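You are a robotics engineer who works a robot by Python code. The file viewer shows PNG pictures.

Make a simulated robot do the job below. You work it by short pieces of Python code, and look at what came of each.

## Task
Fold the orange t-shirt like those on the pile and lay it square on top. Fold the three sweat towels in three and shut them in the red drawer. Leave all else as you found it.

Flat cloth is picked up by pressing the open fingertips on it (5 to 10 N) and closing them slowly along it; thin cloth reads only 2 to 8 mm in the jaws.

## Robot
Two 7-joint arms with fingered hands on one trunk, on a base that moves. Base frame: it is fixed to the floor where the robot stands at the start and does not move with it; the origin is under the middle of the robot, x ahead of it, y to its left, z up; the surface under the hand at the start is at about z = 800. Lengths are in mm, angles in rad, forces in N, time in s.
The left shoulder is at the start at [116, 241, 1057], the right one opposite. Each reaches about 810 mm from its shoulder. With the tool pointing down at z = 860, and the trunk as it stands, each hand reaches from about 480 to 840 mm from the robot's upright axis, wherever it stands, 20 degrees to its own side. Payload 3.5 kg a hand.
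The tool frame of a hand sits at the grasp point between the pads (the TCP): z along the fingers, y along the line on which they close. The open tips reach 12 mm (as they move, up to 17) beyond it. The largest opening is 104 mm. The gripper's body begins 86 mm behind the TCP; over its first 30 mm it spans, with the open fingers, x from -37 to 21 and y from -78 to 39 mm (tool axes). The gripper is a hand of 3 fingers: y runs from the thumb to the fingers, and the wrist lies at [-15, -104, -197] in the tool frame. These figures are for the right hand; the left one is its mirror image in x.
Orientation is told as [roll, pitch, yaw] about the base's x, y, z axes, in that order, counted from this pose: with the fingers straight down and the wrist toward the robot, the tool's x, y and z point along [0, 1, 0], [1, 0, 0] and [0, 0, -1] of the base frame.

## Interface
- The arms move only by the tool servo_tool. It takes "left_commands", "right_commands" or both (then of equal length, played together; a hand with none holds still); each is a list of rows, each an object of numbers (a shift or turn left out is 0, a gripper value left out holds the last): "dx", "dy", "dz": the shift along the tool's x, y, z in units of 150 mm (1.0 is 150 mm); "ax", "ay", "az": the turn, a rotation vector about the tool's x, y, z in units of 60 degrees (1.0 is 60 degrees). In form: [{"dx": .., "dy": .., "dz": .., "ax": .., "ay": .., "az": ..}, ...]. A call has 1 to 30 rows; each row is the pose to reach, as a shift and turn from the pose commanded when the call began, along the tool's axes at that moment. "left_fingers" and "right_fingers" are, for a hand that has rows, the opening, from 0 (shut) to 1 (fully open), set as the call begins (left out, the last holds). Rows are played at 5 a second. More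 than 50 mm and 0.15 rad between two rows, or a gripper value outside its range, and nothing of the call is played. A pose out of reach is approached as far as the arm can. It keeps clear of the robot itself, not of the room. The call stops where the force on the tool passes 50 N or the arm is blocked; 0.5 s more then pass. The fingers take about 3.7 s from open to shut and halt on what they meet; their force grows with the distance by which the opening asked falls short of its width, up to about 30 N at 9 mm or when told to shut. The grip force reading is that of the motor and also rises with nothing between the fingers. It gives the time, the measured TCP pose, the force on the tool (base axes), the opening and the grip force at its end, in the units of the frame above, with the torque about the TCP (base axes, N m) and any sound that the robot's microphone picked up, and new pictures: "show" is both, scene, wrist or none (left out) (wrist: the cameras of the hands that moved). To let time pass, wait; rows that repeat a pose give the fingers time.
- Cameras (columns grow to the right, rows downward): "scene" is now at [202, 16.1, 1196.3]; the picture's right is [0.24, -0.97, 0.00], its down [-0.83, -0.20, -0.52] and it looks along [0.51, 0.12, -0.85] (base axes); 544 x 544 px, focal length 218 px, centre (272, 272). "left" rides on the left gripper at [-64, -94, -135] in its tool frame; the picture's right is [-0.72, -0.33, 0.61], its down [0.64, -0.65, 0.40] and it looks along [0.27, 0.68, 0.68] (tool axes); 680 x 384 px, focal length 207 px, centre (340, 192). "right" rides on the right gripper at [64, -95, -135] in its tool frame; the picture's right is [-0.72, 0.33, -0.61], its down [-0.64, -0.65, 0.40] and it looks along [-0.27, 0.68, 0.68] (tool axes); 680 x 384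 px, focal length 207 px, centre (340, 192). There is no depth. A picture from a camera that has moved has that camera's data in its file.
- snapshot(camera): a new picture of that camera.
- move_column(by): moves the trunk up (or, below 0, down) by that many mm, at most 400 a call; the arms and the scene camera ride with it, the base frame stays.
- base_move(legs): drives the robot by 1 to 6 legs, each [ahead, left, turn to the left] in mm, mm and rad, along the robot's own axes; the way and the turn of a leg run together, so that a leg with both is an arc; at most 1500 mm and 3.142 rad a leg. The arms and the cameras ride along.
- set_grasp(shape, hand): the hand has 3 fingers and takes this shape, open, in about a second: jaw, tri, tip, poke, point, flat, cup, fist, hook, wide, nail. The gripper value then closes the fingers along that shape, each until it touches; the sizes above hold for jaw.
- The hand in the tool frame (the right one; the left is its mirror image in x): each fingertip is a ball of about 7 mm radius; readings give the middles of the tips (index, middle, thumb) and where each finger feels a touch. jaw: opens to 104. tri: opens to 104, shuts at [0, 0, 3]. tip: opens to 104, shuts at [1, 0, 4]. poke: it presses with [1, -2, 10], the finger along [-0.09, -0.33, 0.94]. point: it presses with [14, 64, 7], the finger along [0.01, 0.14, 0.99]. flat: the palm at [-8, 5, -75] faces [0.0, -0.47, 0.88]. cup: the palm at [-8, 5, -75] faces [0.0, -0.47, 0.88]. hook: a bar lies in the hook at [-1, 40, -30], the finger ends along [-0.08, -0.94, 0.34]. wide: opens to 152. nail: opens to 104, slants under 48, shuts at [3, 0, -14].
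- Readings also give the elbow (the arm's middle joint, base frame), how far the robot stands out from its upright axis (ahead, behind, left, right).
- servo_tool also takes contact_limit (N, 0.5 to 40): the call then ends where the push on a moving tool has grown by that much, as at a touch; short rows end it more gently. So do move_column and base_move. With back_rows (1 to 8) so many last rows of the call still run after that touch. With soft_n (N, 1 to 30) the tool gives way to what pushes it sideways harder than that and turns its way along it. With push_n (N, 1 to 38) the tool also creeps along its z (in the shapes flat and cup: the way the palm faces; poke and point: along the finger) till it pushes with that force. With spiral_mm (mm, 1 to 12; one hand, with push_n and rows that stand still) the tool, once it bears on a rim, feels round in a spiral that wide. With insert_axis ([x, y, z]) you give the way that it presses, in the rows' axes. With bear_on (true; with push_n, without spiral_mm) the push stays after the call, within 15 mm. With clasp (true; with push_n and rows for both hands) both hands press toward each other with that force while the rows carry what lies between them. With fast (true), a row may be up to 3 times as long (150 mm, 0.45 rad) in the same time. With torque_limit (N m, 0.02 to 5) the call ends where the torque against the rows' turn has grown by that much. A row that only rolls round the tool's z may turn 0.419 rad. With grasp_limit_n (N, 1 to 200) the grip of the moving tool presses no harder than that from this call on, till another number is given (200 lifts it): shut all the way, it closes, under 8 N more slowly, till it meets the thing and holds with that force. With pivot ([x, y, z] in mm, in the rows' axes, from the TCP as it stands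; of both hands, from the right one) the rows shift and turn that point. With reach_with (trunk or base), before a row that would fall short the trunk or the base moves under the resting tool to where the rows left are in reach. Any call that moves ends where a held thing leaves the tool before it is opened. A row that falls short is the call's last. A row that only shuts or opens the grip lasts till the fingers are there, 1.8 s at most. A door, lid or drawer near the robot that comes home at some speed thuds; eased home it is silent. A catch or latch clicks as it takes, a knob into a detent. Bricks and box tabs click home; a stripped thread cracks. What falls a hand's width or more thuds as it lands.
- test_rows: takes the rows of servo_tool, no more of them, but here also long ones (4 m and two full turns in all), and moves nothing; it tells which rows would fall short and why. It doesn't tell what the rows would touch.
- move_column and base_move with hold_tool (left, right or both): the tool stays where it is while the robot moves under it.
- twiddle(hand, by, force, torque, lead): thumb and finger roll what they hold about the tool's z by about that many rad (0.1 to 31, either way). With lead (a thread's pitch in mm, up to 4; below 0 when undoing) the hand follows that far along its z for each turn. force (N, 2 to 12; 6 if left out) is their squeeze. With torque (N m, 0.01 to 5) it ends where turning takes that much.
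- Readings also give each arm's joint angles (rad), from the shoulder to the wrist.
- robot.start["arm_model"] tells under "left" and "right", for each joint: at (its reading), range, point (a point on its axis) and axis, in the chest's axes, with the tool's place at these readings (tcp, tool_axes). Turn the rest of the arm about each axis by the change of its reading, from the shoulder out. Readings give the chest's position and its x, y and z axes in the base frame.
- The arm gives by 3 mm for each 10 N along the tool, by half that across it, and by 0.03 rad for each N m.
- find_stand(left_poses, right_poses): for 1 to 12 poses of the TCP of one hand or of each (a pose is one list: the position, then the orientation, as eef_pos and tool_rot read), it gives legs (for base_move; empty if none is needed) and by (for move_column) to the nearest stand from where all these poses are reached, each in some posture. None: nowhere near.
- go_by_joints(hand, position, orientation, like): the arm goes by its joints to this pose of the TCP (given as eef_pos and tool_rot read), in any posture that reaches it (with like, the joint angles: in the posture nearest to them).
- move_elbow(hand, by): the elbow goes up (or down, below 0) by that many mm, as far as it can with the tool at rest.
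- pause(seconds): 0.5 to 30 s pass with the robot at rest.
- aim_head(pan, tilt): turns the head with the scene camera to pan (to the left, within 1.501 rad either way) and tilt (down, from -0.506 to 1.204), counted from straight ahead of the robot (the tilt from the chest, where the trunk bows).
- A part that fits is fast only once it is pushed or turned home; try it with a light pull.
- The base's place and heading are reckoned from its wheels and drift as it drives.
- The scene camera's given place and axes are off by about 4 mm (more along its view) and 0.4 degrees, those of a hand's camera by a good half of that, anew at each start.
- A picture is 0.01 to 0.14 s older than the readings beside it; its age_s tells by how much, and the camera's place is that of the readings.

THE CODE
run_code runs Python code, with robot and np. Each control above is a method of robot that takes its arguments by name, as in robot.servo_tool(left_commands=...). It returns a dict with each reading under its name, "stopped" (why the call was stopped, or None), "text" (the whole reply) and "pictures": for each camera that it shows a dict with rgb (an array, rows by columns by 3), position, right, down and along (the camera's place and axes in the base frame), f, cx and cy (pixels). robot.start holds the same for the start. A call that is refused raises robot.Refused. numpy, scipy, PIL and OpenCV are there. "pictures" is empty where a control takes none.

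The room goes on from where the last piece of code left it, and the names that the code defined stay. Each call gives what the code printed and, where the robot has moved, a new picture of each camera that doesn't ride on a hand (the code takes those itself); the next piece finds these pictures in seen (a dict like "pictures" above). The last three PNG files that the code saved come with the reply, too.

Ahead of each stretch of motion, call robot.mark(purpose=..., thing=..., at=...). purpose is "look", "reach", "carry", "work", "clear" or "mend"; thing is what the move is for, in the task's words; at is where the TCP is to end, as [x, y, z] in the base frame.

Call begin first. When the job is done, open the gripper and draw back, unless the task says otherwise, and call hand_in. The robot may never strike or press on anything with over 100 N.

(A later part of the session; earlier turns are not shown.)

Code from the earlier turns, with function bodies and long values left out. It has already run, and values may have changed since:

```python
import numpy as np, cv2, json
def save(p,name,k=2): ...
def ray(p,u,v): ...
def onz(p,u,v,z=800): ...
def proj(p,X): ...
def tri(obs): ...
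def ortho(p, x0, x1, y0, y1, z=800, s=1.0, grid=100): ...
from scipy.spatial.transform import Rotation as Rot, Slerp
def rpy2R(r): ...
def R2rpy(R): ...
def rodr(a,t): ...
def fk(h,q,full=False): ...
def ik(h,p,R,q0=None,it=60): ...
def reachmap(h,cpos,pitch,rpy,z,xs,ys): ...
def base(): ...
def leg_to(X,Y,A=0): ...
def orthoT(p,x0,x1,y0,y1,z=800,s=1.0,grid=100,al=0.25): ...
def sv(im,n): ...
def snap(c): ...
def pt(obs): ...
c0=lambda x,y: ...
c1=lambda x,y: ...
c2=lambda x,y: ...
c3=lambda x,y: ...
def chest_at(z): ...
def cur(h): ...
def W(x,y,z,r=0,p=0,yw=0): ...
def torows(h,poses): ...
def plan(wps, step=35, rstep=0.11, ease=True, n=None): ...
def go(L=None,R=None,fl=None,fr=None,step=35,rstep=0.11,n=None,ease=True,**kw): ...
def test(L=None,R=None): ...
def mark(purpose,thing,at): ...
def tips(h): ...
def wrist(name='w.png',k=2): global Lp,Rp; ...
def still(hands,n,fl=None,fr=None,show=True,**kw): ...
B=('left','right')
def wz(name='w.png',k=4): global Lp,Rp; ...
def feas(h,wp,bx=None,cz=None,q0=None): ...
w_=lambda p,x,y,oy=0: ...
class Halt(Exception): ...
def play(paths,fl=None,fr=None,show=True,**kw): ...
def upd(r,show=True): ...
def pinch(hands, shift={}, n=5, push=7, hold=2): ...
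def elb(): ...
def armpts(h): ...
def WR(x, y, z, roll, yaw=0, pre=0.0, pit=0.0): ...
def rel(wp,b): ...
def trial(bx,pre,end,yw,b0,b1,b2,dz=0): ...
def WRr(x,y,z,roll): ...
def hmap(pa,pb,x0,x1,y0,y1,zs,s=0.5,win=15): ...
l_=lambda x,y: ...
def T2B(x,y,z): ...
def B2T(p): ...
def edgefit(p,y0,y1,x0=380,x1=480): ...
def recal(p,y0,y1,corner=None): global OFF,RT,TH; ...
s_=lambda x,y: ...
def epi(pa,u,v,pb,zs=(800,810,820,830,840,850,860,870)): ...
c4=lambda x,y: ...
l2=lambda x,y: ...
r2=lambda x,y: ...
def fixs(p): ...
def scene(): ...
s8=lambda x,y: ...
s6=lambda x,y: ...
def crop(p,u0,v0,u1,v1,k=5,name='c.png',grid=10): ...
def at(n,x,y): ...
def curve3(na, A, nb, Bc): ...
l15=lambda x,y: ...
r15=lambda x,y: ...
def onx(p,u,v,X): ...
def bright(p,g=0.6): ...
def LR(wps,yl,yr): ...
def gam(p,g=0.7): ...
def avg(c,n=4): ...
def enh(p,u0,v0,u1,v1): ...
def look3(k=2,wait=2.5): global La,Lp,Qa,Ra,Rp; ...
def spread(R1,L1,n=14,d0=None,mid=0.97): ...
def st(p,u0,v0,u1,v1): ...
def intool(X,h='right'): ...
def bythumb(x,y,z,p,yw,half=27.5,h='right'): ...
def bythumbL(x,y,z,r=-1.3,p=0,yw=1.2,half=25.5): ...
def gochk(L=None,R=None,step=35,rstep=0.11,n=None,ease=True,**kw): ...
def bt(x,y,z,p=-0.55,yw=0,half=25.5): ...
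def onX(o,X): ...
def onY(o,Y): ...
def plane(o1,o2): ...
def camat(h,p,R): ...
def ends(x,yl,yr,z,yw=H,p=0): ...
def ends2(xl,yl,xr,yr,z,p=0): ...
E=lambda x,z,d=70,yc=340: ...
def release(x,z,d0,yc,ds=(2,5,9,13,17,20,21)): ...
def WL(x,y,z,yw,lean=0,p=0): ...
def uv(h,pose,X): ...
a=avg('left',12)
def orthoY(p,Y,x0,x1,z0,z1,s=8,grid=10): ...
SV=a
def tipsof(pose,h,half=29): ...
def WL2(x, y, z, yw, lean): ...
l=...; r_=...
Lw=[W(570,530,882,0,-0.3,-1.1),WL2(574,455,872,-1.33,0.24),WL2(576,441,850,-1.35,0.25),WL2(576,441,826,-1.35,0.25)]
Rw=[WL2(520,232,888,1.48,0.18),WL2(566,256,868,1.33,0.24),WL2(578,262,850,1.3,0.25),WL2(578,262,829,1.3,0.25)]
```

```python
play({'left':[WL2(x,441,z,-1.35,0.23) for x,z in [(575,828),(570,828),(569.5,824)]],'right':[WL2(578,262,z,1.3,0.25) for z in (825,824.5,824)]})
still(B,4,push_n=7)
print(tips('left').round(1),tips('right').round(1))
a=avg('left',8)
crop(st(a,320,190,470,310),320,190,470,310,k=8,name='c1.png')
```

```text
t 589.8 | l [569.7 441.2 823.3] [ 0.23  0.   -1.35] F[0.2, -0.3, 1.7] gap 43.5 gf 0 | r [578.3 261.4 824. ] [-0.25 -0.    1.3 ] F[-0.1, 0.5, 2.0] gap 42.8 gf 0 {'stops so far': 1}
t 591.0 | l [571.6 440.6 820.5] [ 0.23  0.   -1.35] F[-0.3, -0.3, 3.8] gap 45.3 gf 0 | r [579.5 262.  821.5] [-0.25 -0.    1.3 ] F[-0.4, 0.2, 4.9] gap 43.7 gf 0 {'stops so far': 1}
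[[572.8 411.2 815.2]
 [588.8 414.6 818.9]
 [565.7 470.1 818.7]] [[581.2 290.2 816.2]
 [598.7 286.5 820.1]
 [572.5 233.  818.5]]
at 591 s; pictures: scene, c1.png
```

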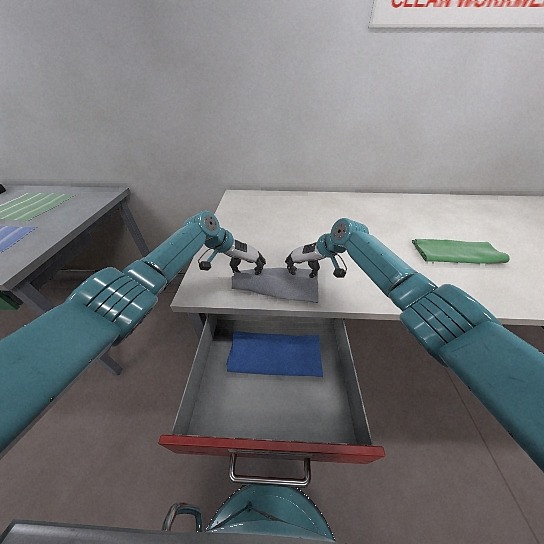

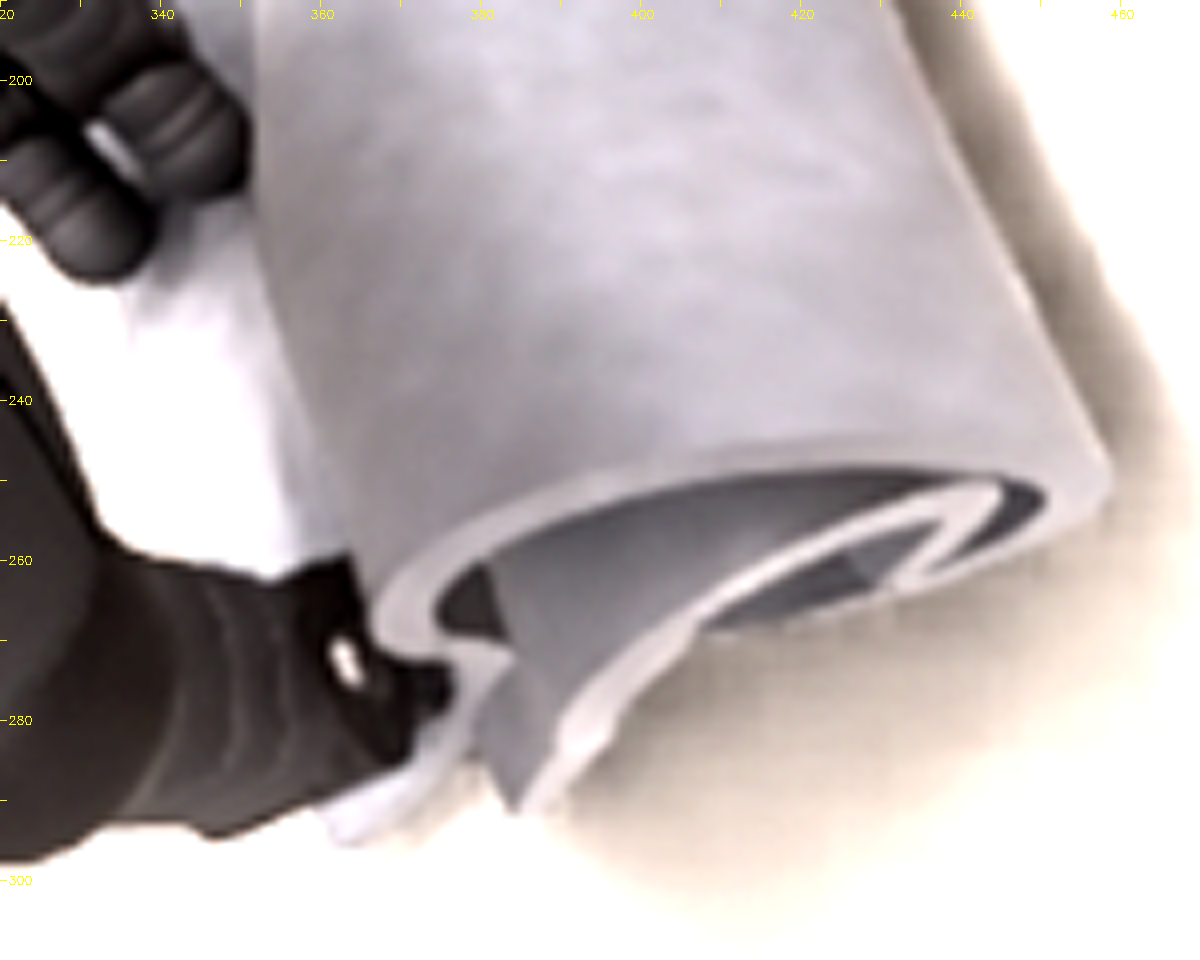

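```python
for o in [(515,812),(480,740),(345,845)]:print([B2T(onz(*at('c1',*o),z)).round().tolist() for z in (802,808,814)])
print('tri',pt([at('c1',518,810),(SV,350+530/9,120+662/9)]),pt([at('c1',890,588),(SV,350+875/9,120+497/9)]))
print([(proj(a,T2B(*P_))-[320,190])*8 for P_ in [(565.7,470,811),(565.7,484,808)]])
```

```text
[[566.0, 489.0, 802.0], [561.0, 490.0, 808.0], [556.0, 491.0, 814.0]]
[[567.0, 483.0, 802.0], [562.0, 484.0, 808.0], [558.0, 485.0, 814.0]]
[[588.0, 487.0, 802.0], [582.0, 488.0, 808.0], [576.0, 489.0, 814.0]]
tri (array([566.5, 490.5, 804.6]), [array([-3. ,  2.3]), array([ 2.7, -0.2])]) (array([522.8, 485.6, 806.4]), [array([-2.8,  2.2]), array([ 2.6, -0.6])])
[array([391.3906425 , 600.96286504]), array([455.11270528, 752.57314343])]
at 591 s; pictures: none, as the robot has not moved
```

```python
mark('mend','grey sweat towel: hang the pleat over the table edge',(460,441,820))
pl,Rl=cur('left');pr,Rr=cur('right')
Rl2=Rl@Rot.from_euler('x',0.05).as_matrix()
print(tipsof((pl,Rl),'left'),tipsof((pl,Rl2),'left'))
if tipsof((pl,Rl2),'left')[2,2]>tipsof((pl,Rl),'left')[2,2]: Rl2=Rl@Rot.from_euler('x',-0.05).as_matrix()
S=[4,11,22,35,48,58]
play({'left':[(pl+[-s,0,0],Rl2) for s in S],'right':[(pr+[-s,0,0],Rr) for s in S]},push_n=7)
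print(tips('left').round(1),tips('right').round(1))
look3(wait=0.3)
```

```text
[[573.1 411.3 815.5]
 [589.3 414.9 819.1]
 [565.9 469.1 817.6]] [[573.3 411.6 814.1]
 [589.6 415.2 817.7]
 [565.5 469.1 819.1]]
t 592.8 | l [517.6 440.5 818.6] [ 0.24 -0.05 -1.37] F[4.0, -2.3, 13.6] gap 41.2 gf 0 | r [525.3 262.2 819.4] [-0.26 -0.01  1.3 ] F[3.0, -0.2, 11.6] gap 42.1 gf 0 {'stops so far': 1}
[[519.2 410.5 815.3]
 [534.3 414.1 818.6]
 [513.2 469.  814.1]] [[528.3 290.7 813.8]
 [544.5 286.6 818.3]
 [519.1 234.4 815.9]]
at 593 s; pictures: scene, w.png
```

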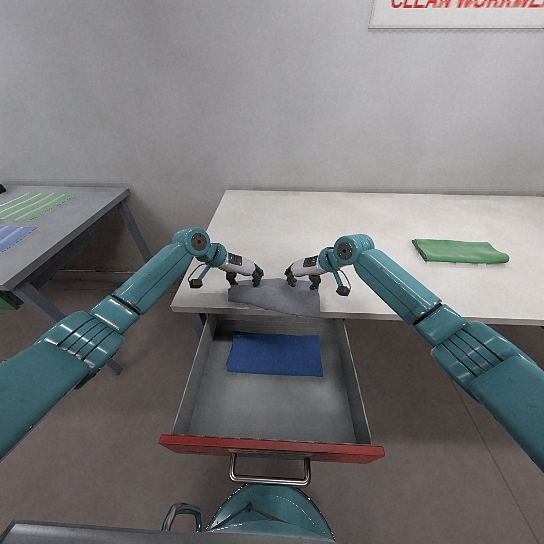

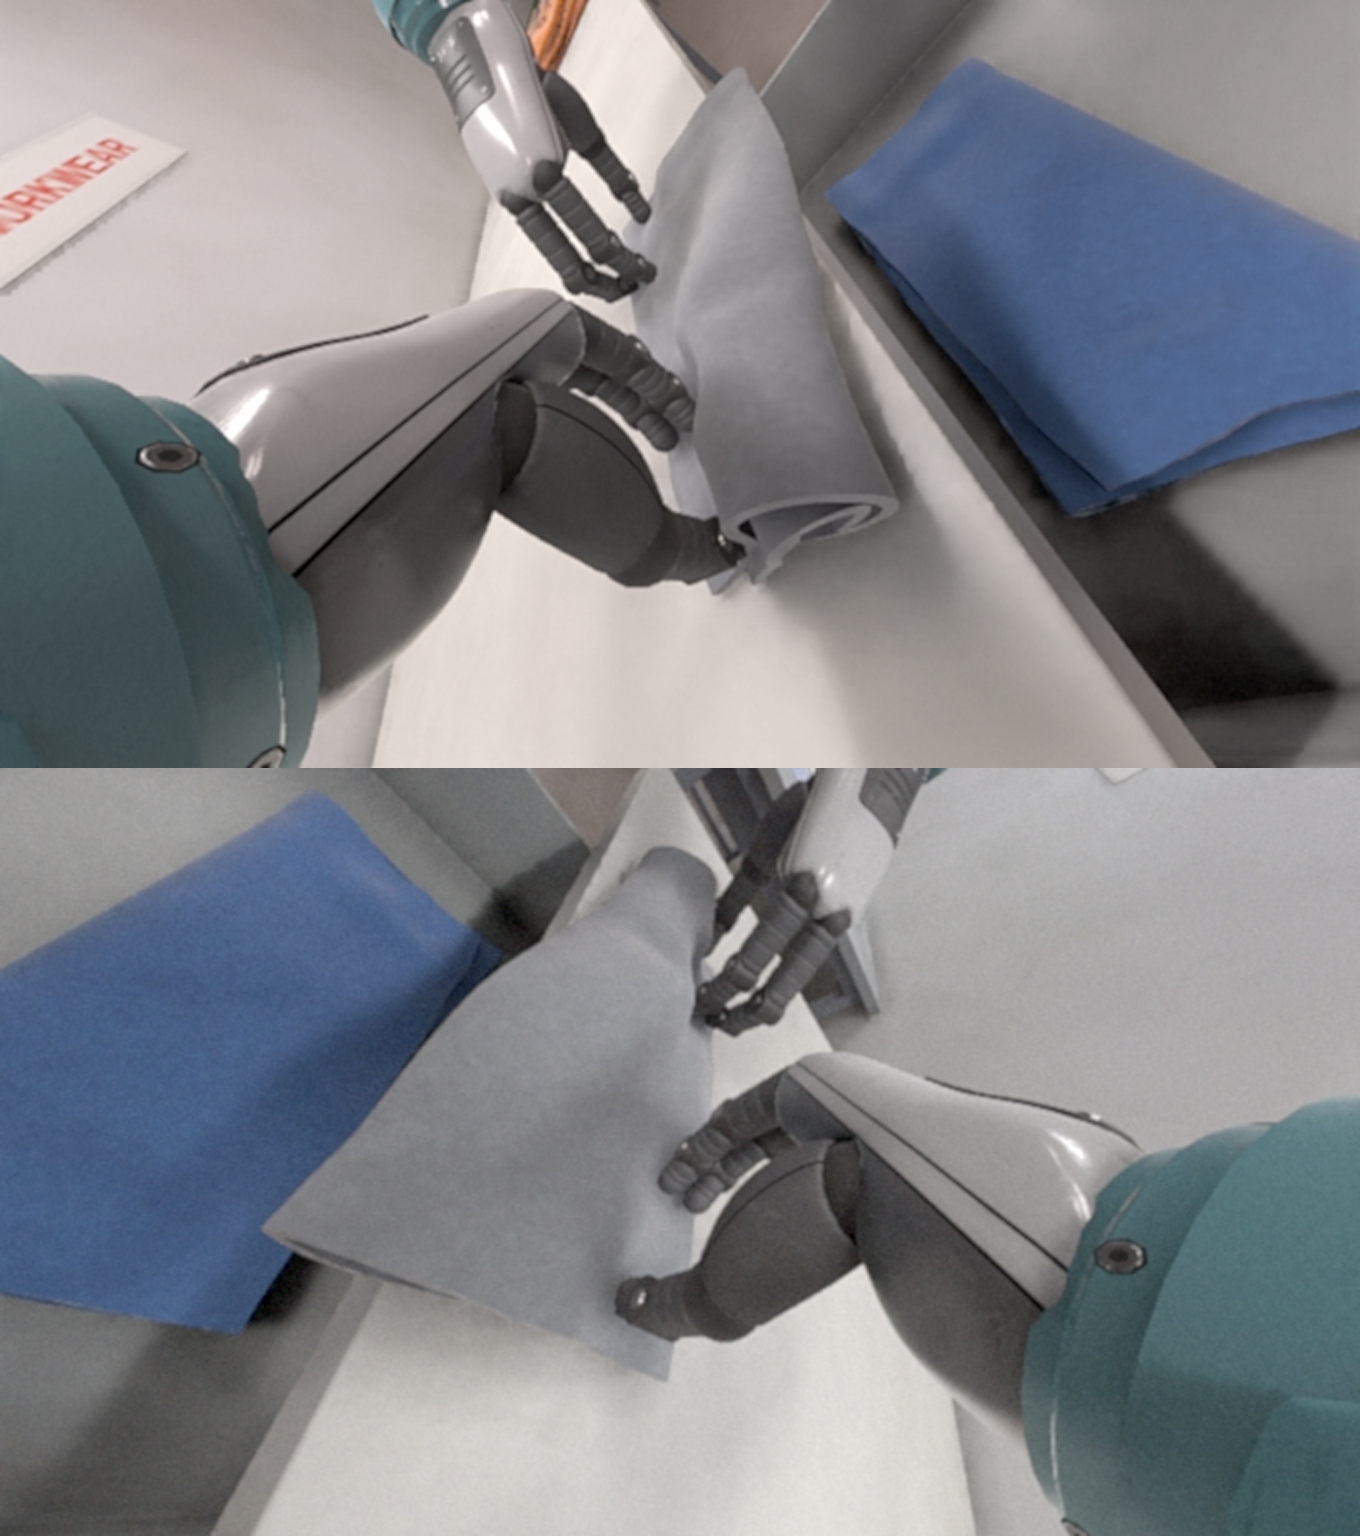

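```python
pl,Rl=cur('left');pr,Rr=cur('right')
S=[5,16,30,43,54,61,64,64]
play({'left':[(pl+[-s,0,1.0],Rl) for s in S],'right':[(pr+[-s*0.95,0,1.0],Rr) for s in S]})
print(tips('left').round(1),tips('right').round(1))
look3(wait=1.0)
```

```text
t 594.9 | l [452.8 441.  819.5] [ 0.24 -0.05 -1.36] F[2.9, -0.7, 11.7] gap 41.4 gf 0 | r [464.2 262.3 819.6] [-0.26 -0.01  1.3 ] F[2.0, 0.2, 11.3] gap 44.4 gf 0 {'stops so far': 1}
[[454.1 411.3 815.2]
 [469.6 414.6 819.5]
 [447.9 470.1 814. ]] [[467.5 291.4 814.6]
 [483.4 286.7 818.4]
 [458.  233.2 816. ]]
at 595 s; pictures: scene, w.png
```

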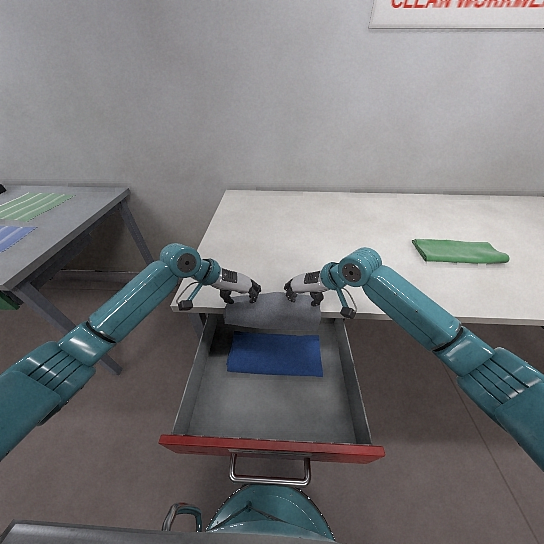

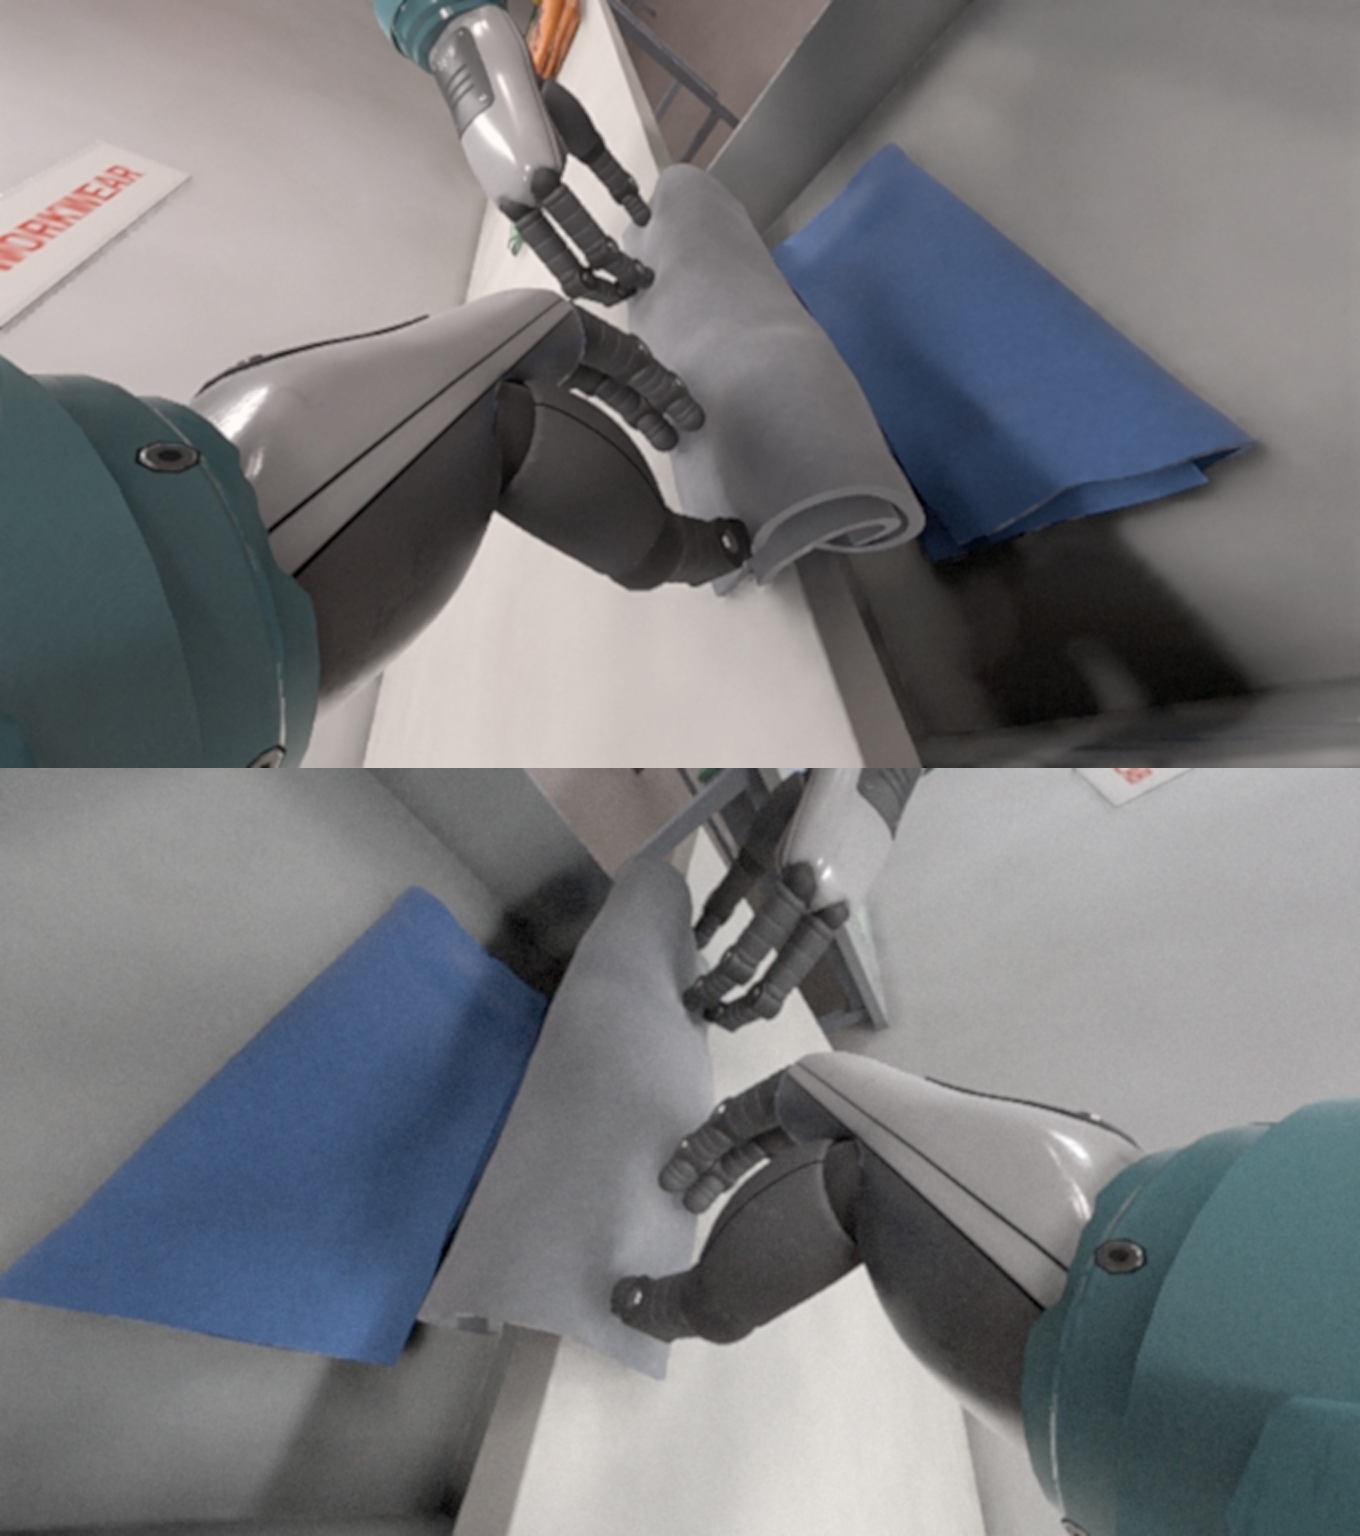

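```python
a=avg('left',12)
crop(st(a,345,220,475,310),345,220,475,310,k=9,name='c1.png')
sv(orthoY(st(a,345,220,475,310),486,360,480,760,850,s=9),'o.png')
q=avg('scene',6);crop(st(q,210,280,335,345),210,280,335,345,k=10,name='c0.png')
```

```text
at 595 s; pictures: c1.png, o.png, c0.png
```

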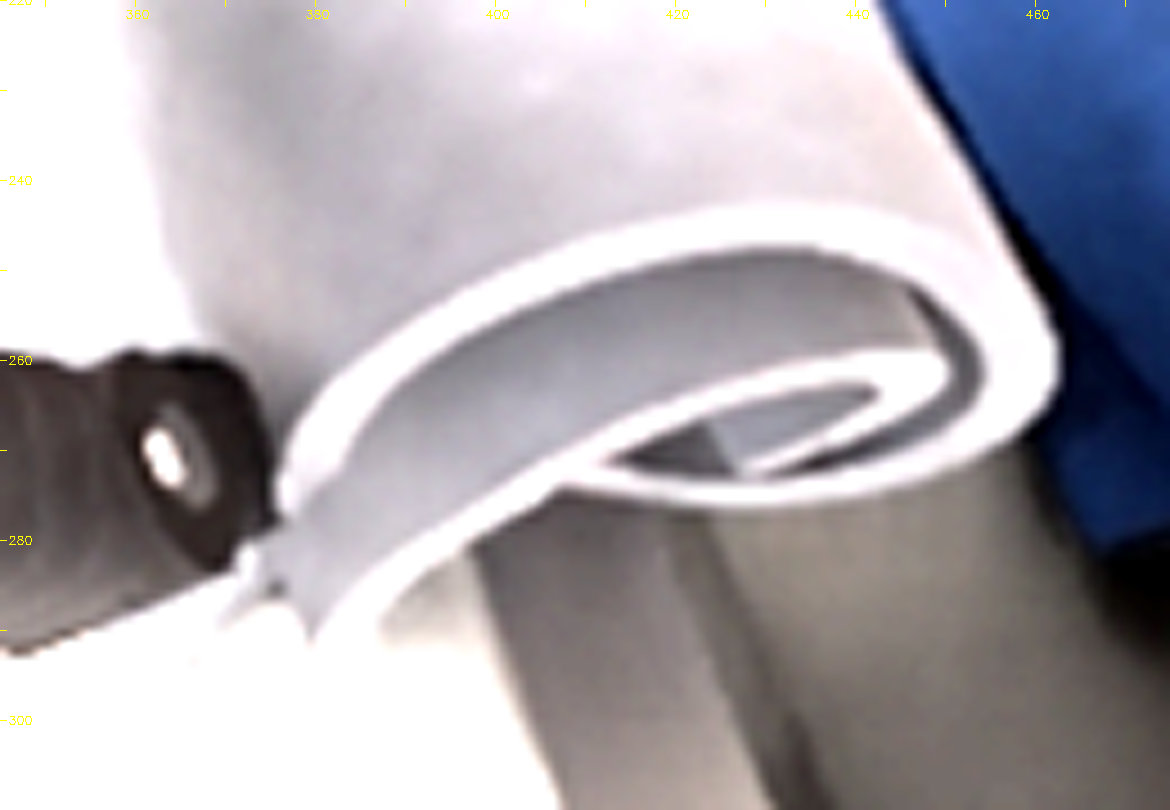

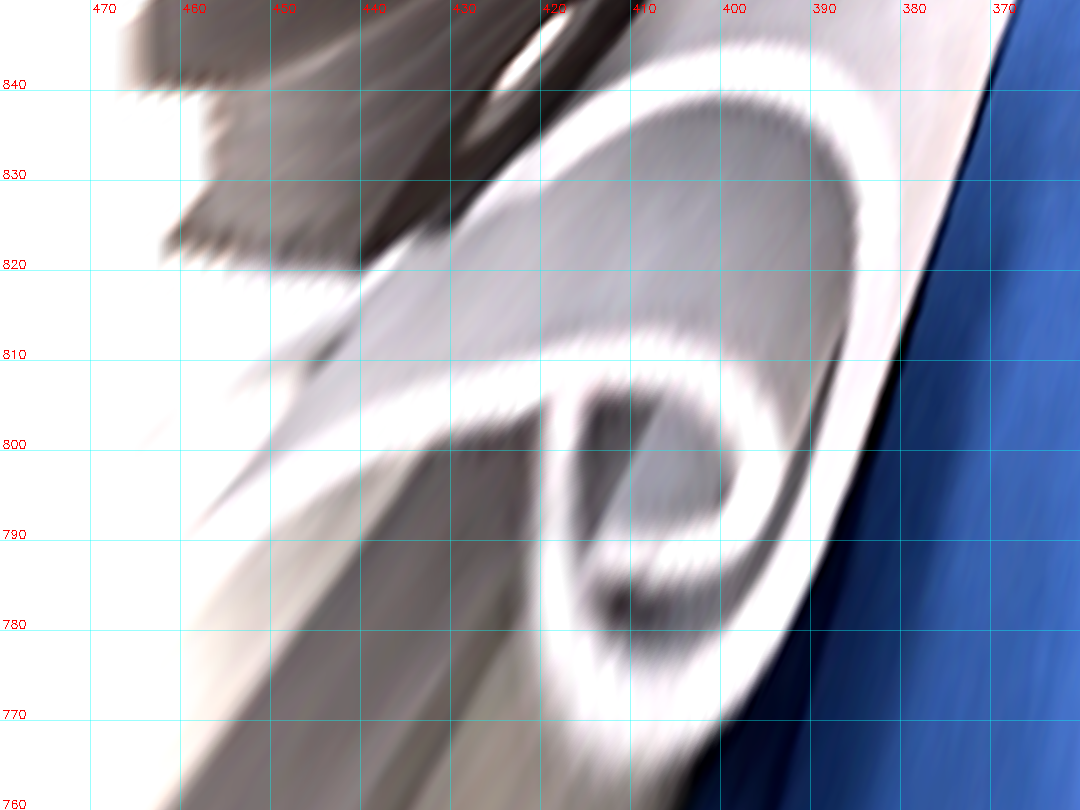

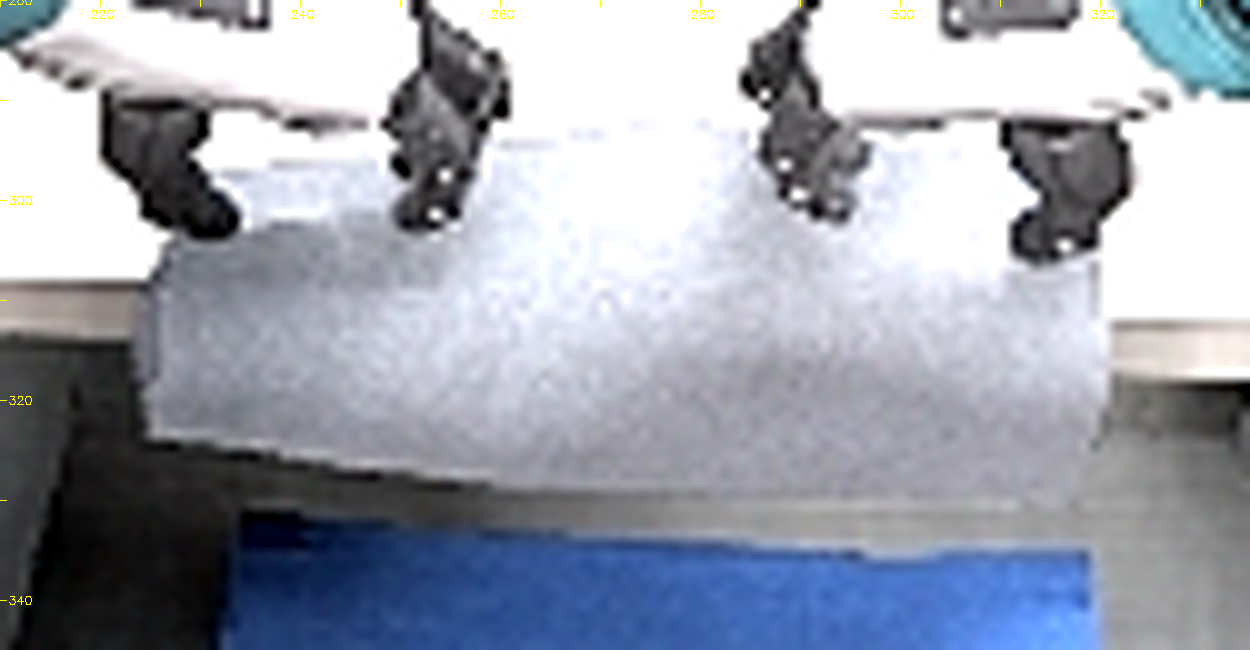

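```python
mark('mend','grey sweat towel: draw it back flat',(574,441,822))
pl,Rl=cur('left');pr,Rr=cur('right')
S=[4,12,24,38,52,66,80,94,106,115,120,121]
play({'left':[(pl+[s,0,1.5],Rl) for s in S],'right':[(pr+[s*0.97,0,1.5],Rr) for s in S]})
print(tips('left').round(1),tips('right').round(1))
look3(wait=1.0)
a=avg('left',10)
crop(st(a,345,200,525,310),345,200,525,310,k=7,name='c1.png')
```

```text
t 598.2 | l [571.  440.5 817.1] [ 0.23 -0.06 -1.37] F[-1.5, 1.0, 6.4] gap 43.5 gf 0 | r [578.6 262.4 819.4] [-0.26 -0.01  1.3 ] F[-3.0, 1.9, 10.6] gap 44.6 gf 0 {'stops so far': 1}
[[572.9 411.7 813.7]
 [587.7 414.1 817.3]
 [565.7 471.  813. ]] [[581.9 291.5 814.4]
 [597.8 286.9 818.2]
 [572.3 233.4 815.8]]
at 598 s; pictures: scene, w.png, c1.png
```

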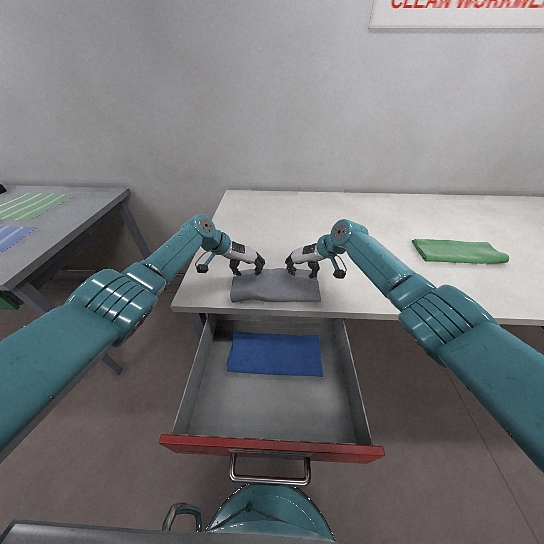

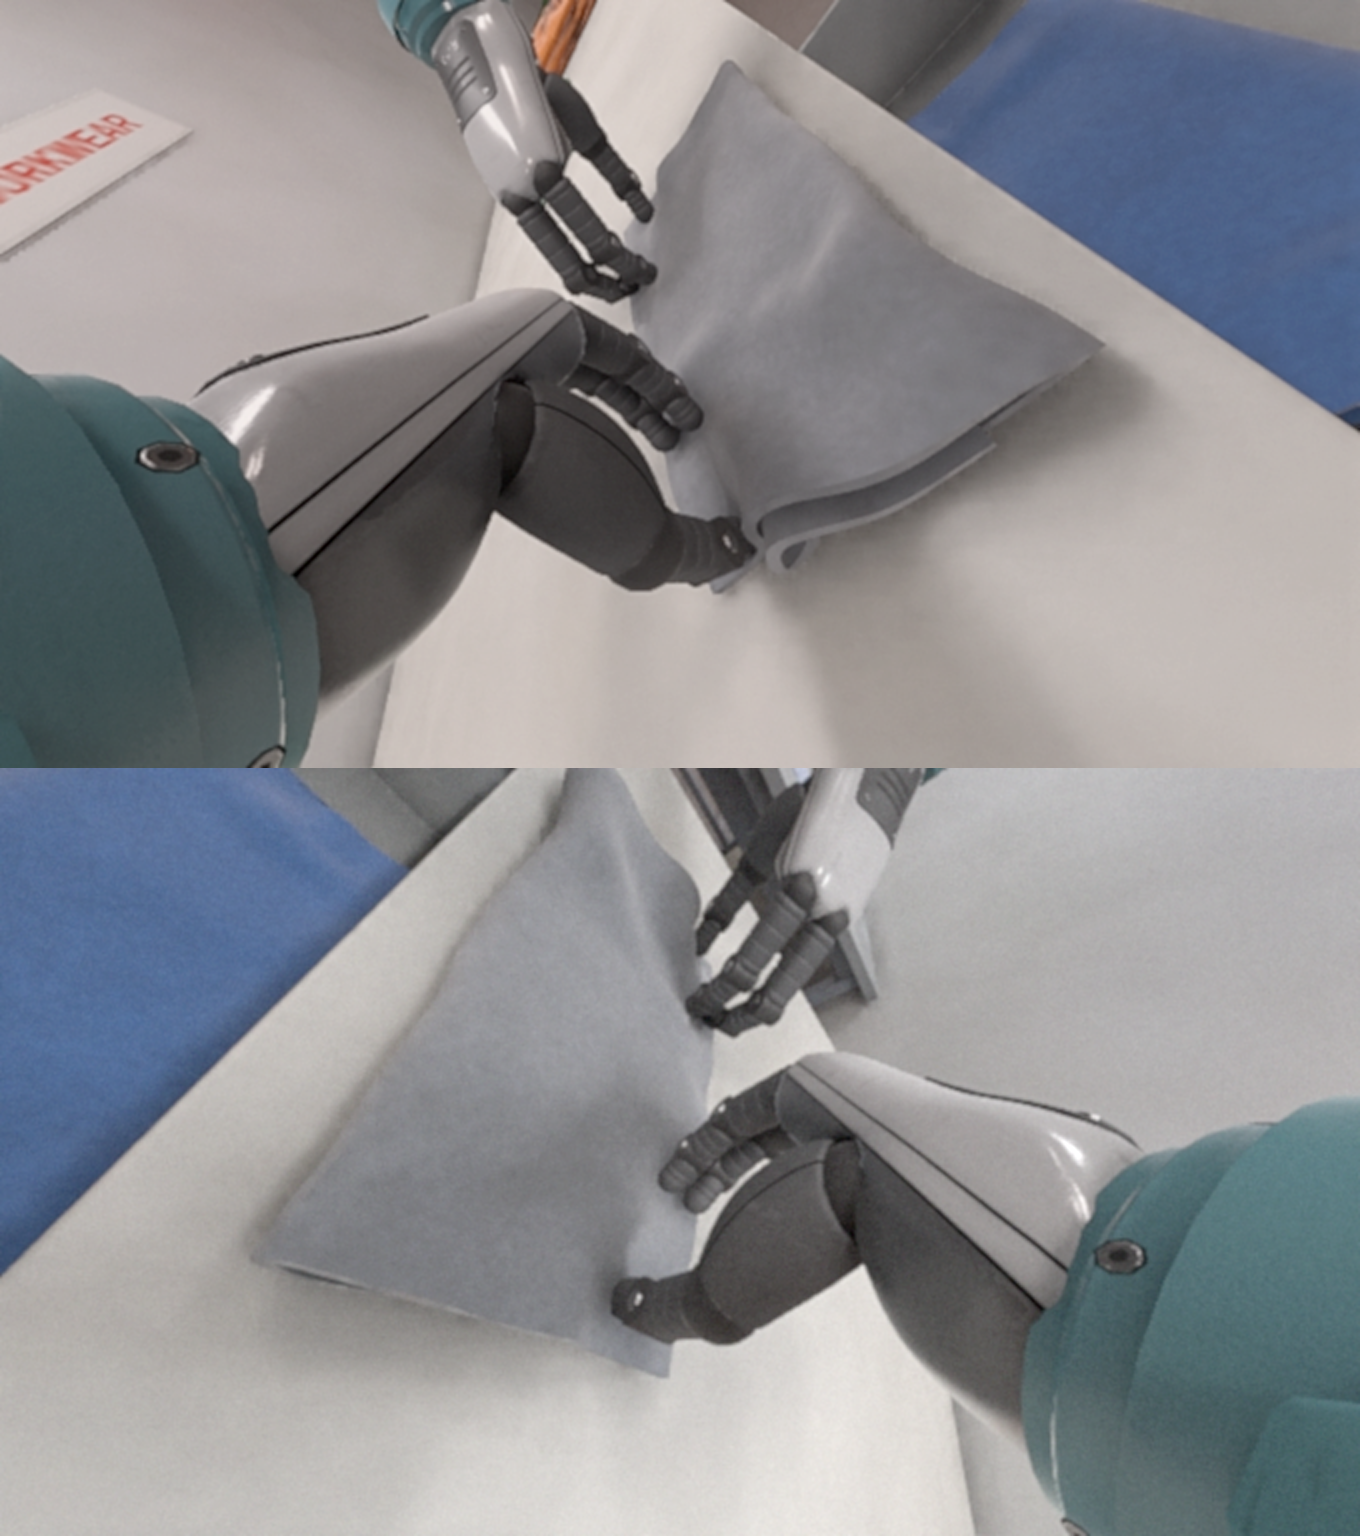

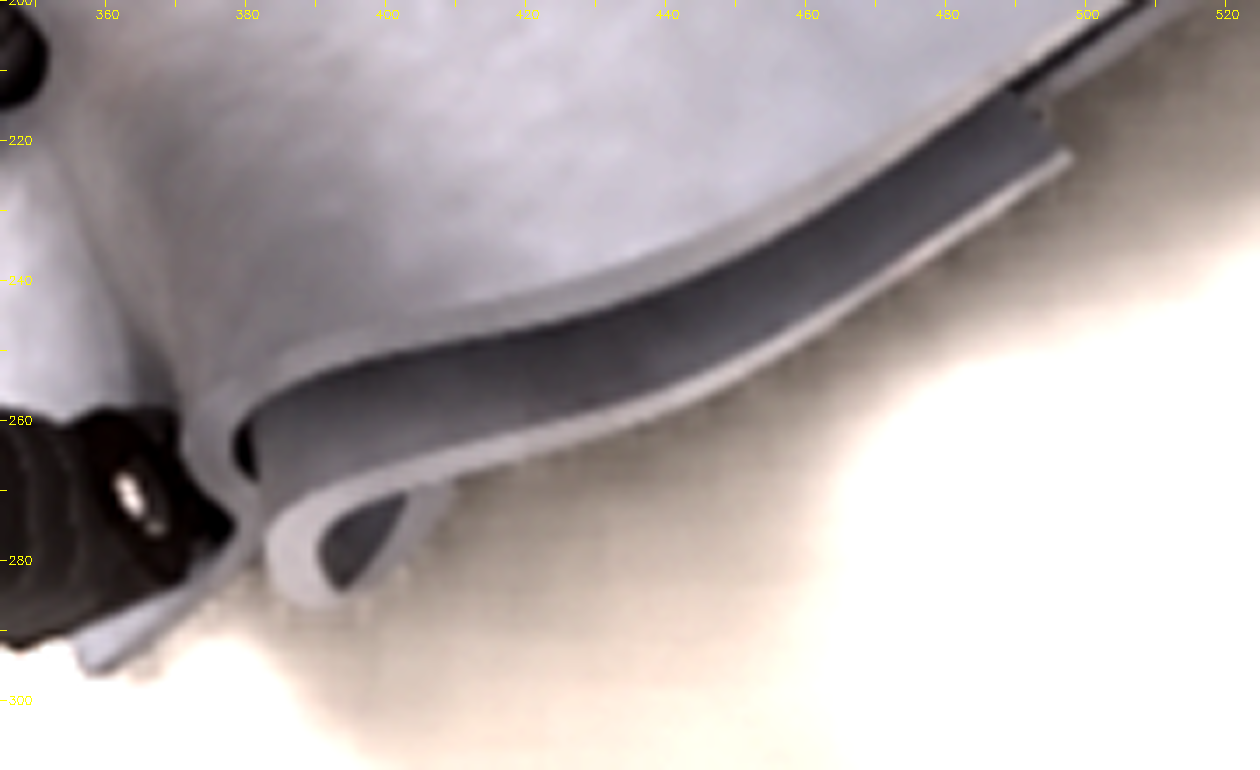

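```python
mark('clear','grey sweat towel',(545,460,862))
gochk([WL2(571,442,832,-1.37,0.23),WL2(555,470,862,-1.45,0.2)],[WL2(578,262,834,1.3,0.25),WL2(545,245,862,1.45,0.18)],step=15)
look3(wait=1.0)
q=avg('scene',6);a=avg('left',10);b=avg('right',6)
crop(st(a,345,170,525,290),345,170,525,290,k=7,name='c1.png')
sv(np.vstack([orthoT(gam(p,0.7),440,640,170,510,z=812,s=3,grid=20) for p in (q,a,b)]),'o.png')
```

```text
t 600.1 | l [556.4 470.2 857.7] [ 0.2   0.01 -1.45] F[0.6, -0.7, 0.3] gap 43.7 gf 0 | r [547.  243.4 856.6] [-0.18  0.01  1.44] F[0.2, 0.6, 0.2] gap 43.5 gf 0 {'stops so far': 1}
at 600 s; pictures: scene, w.png, c1.png, o.png
```

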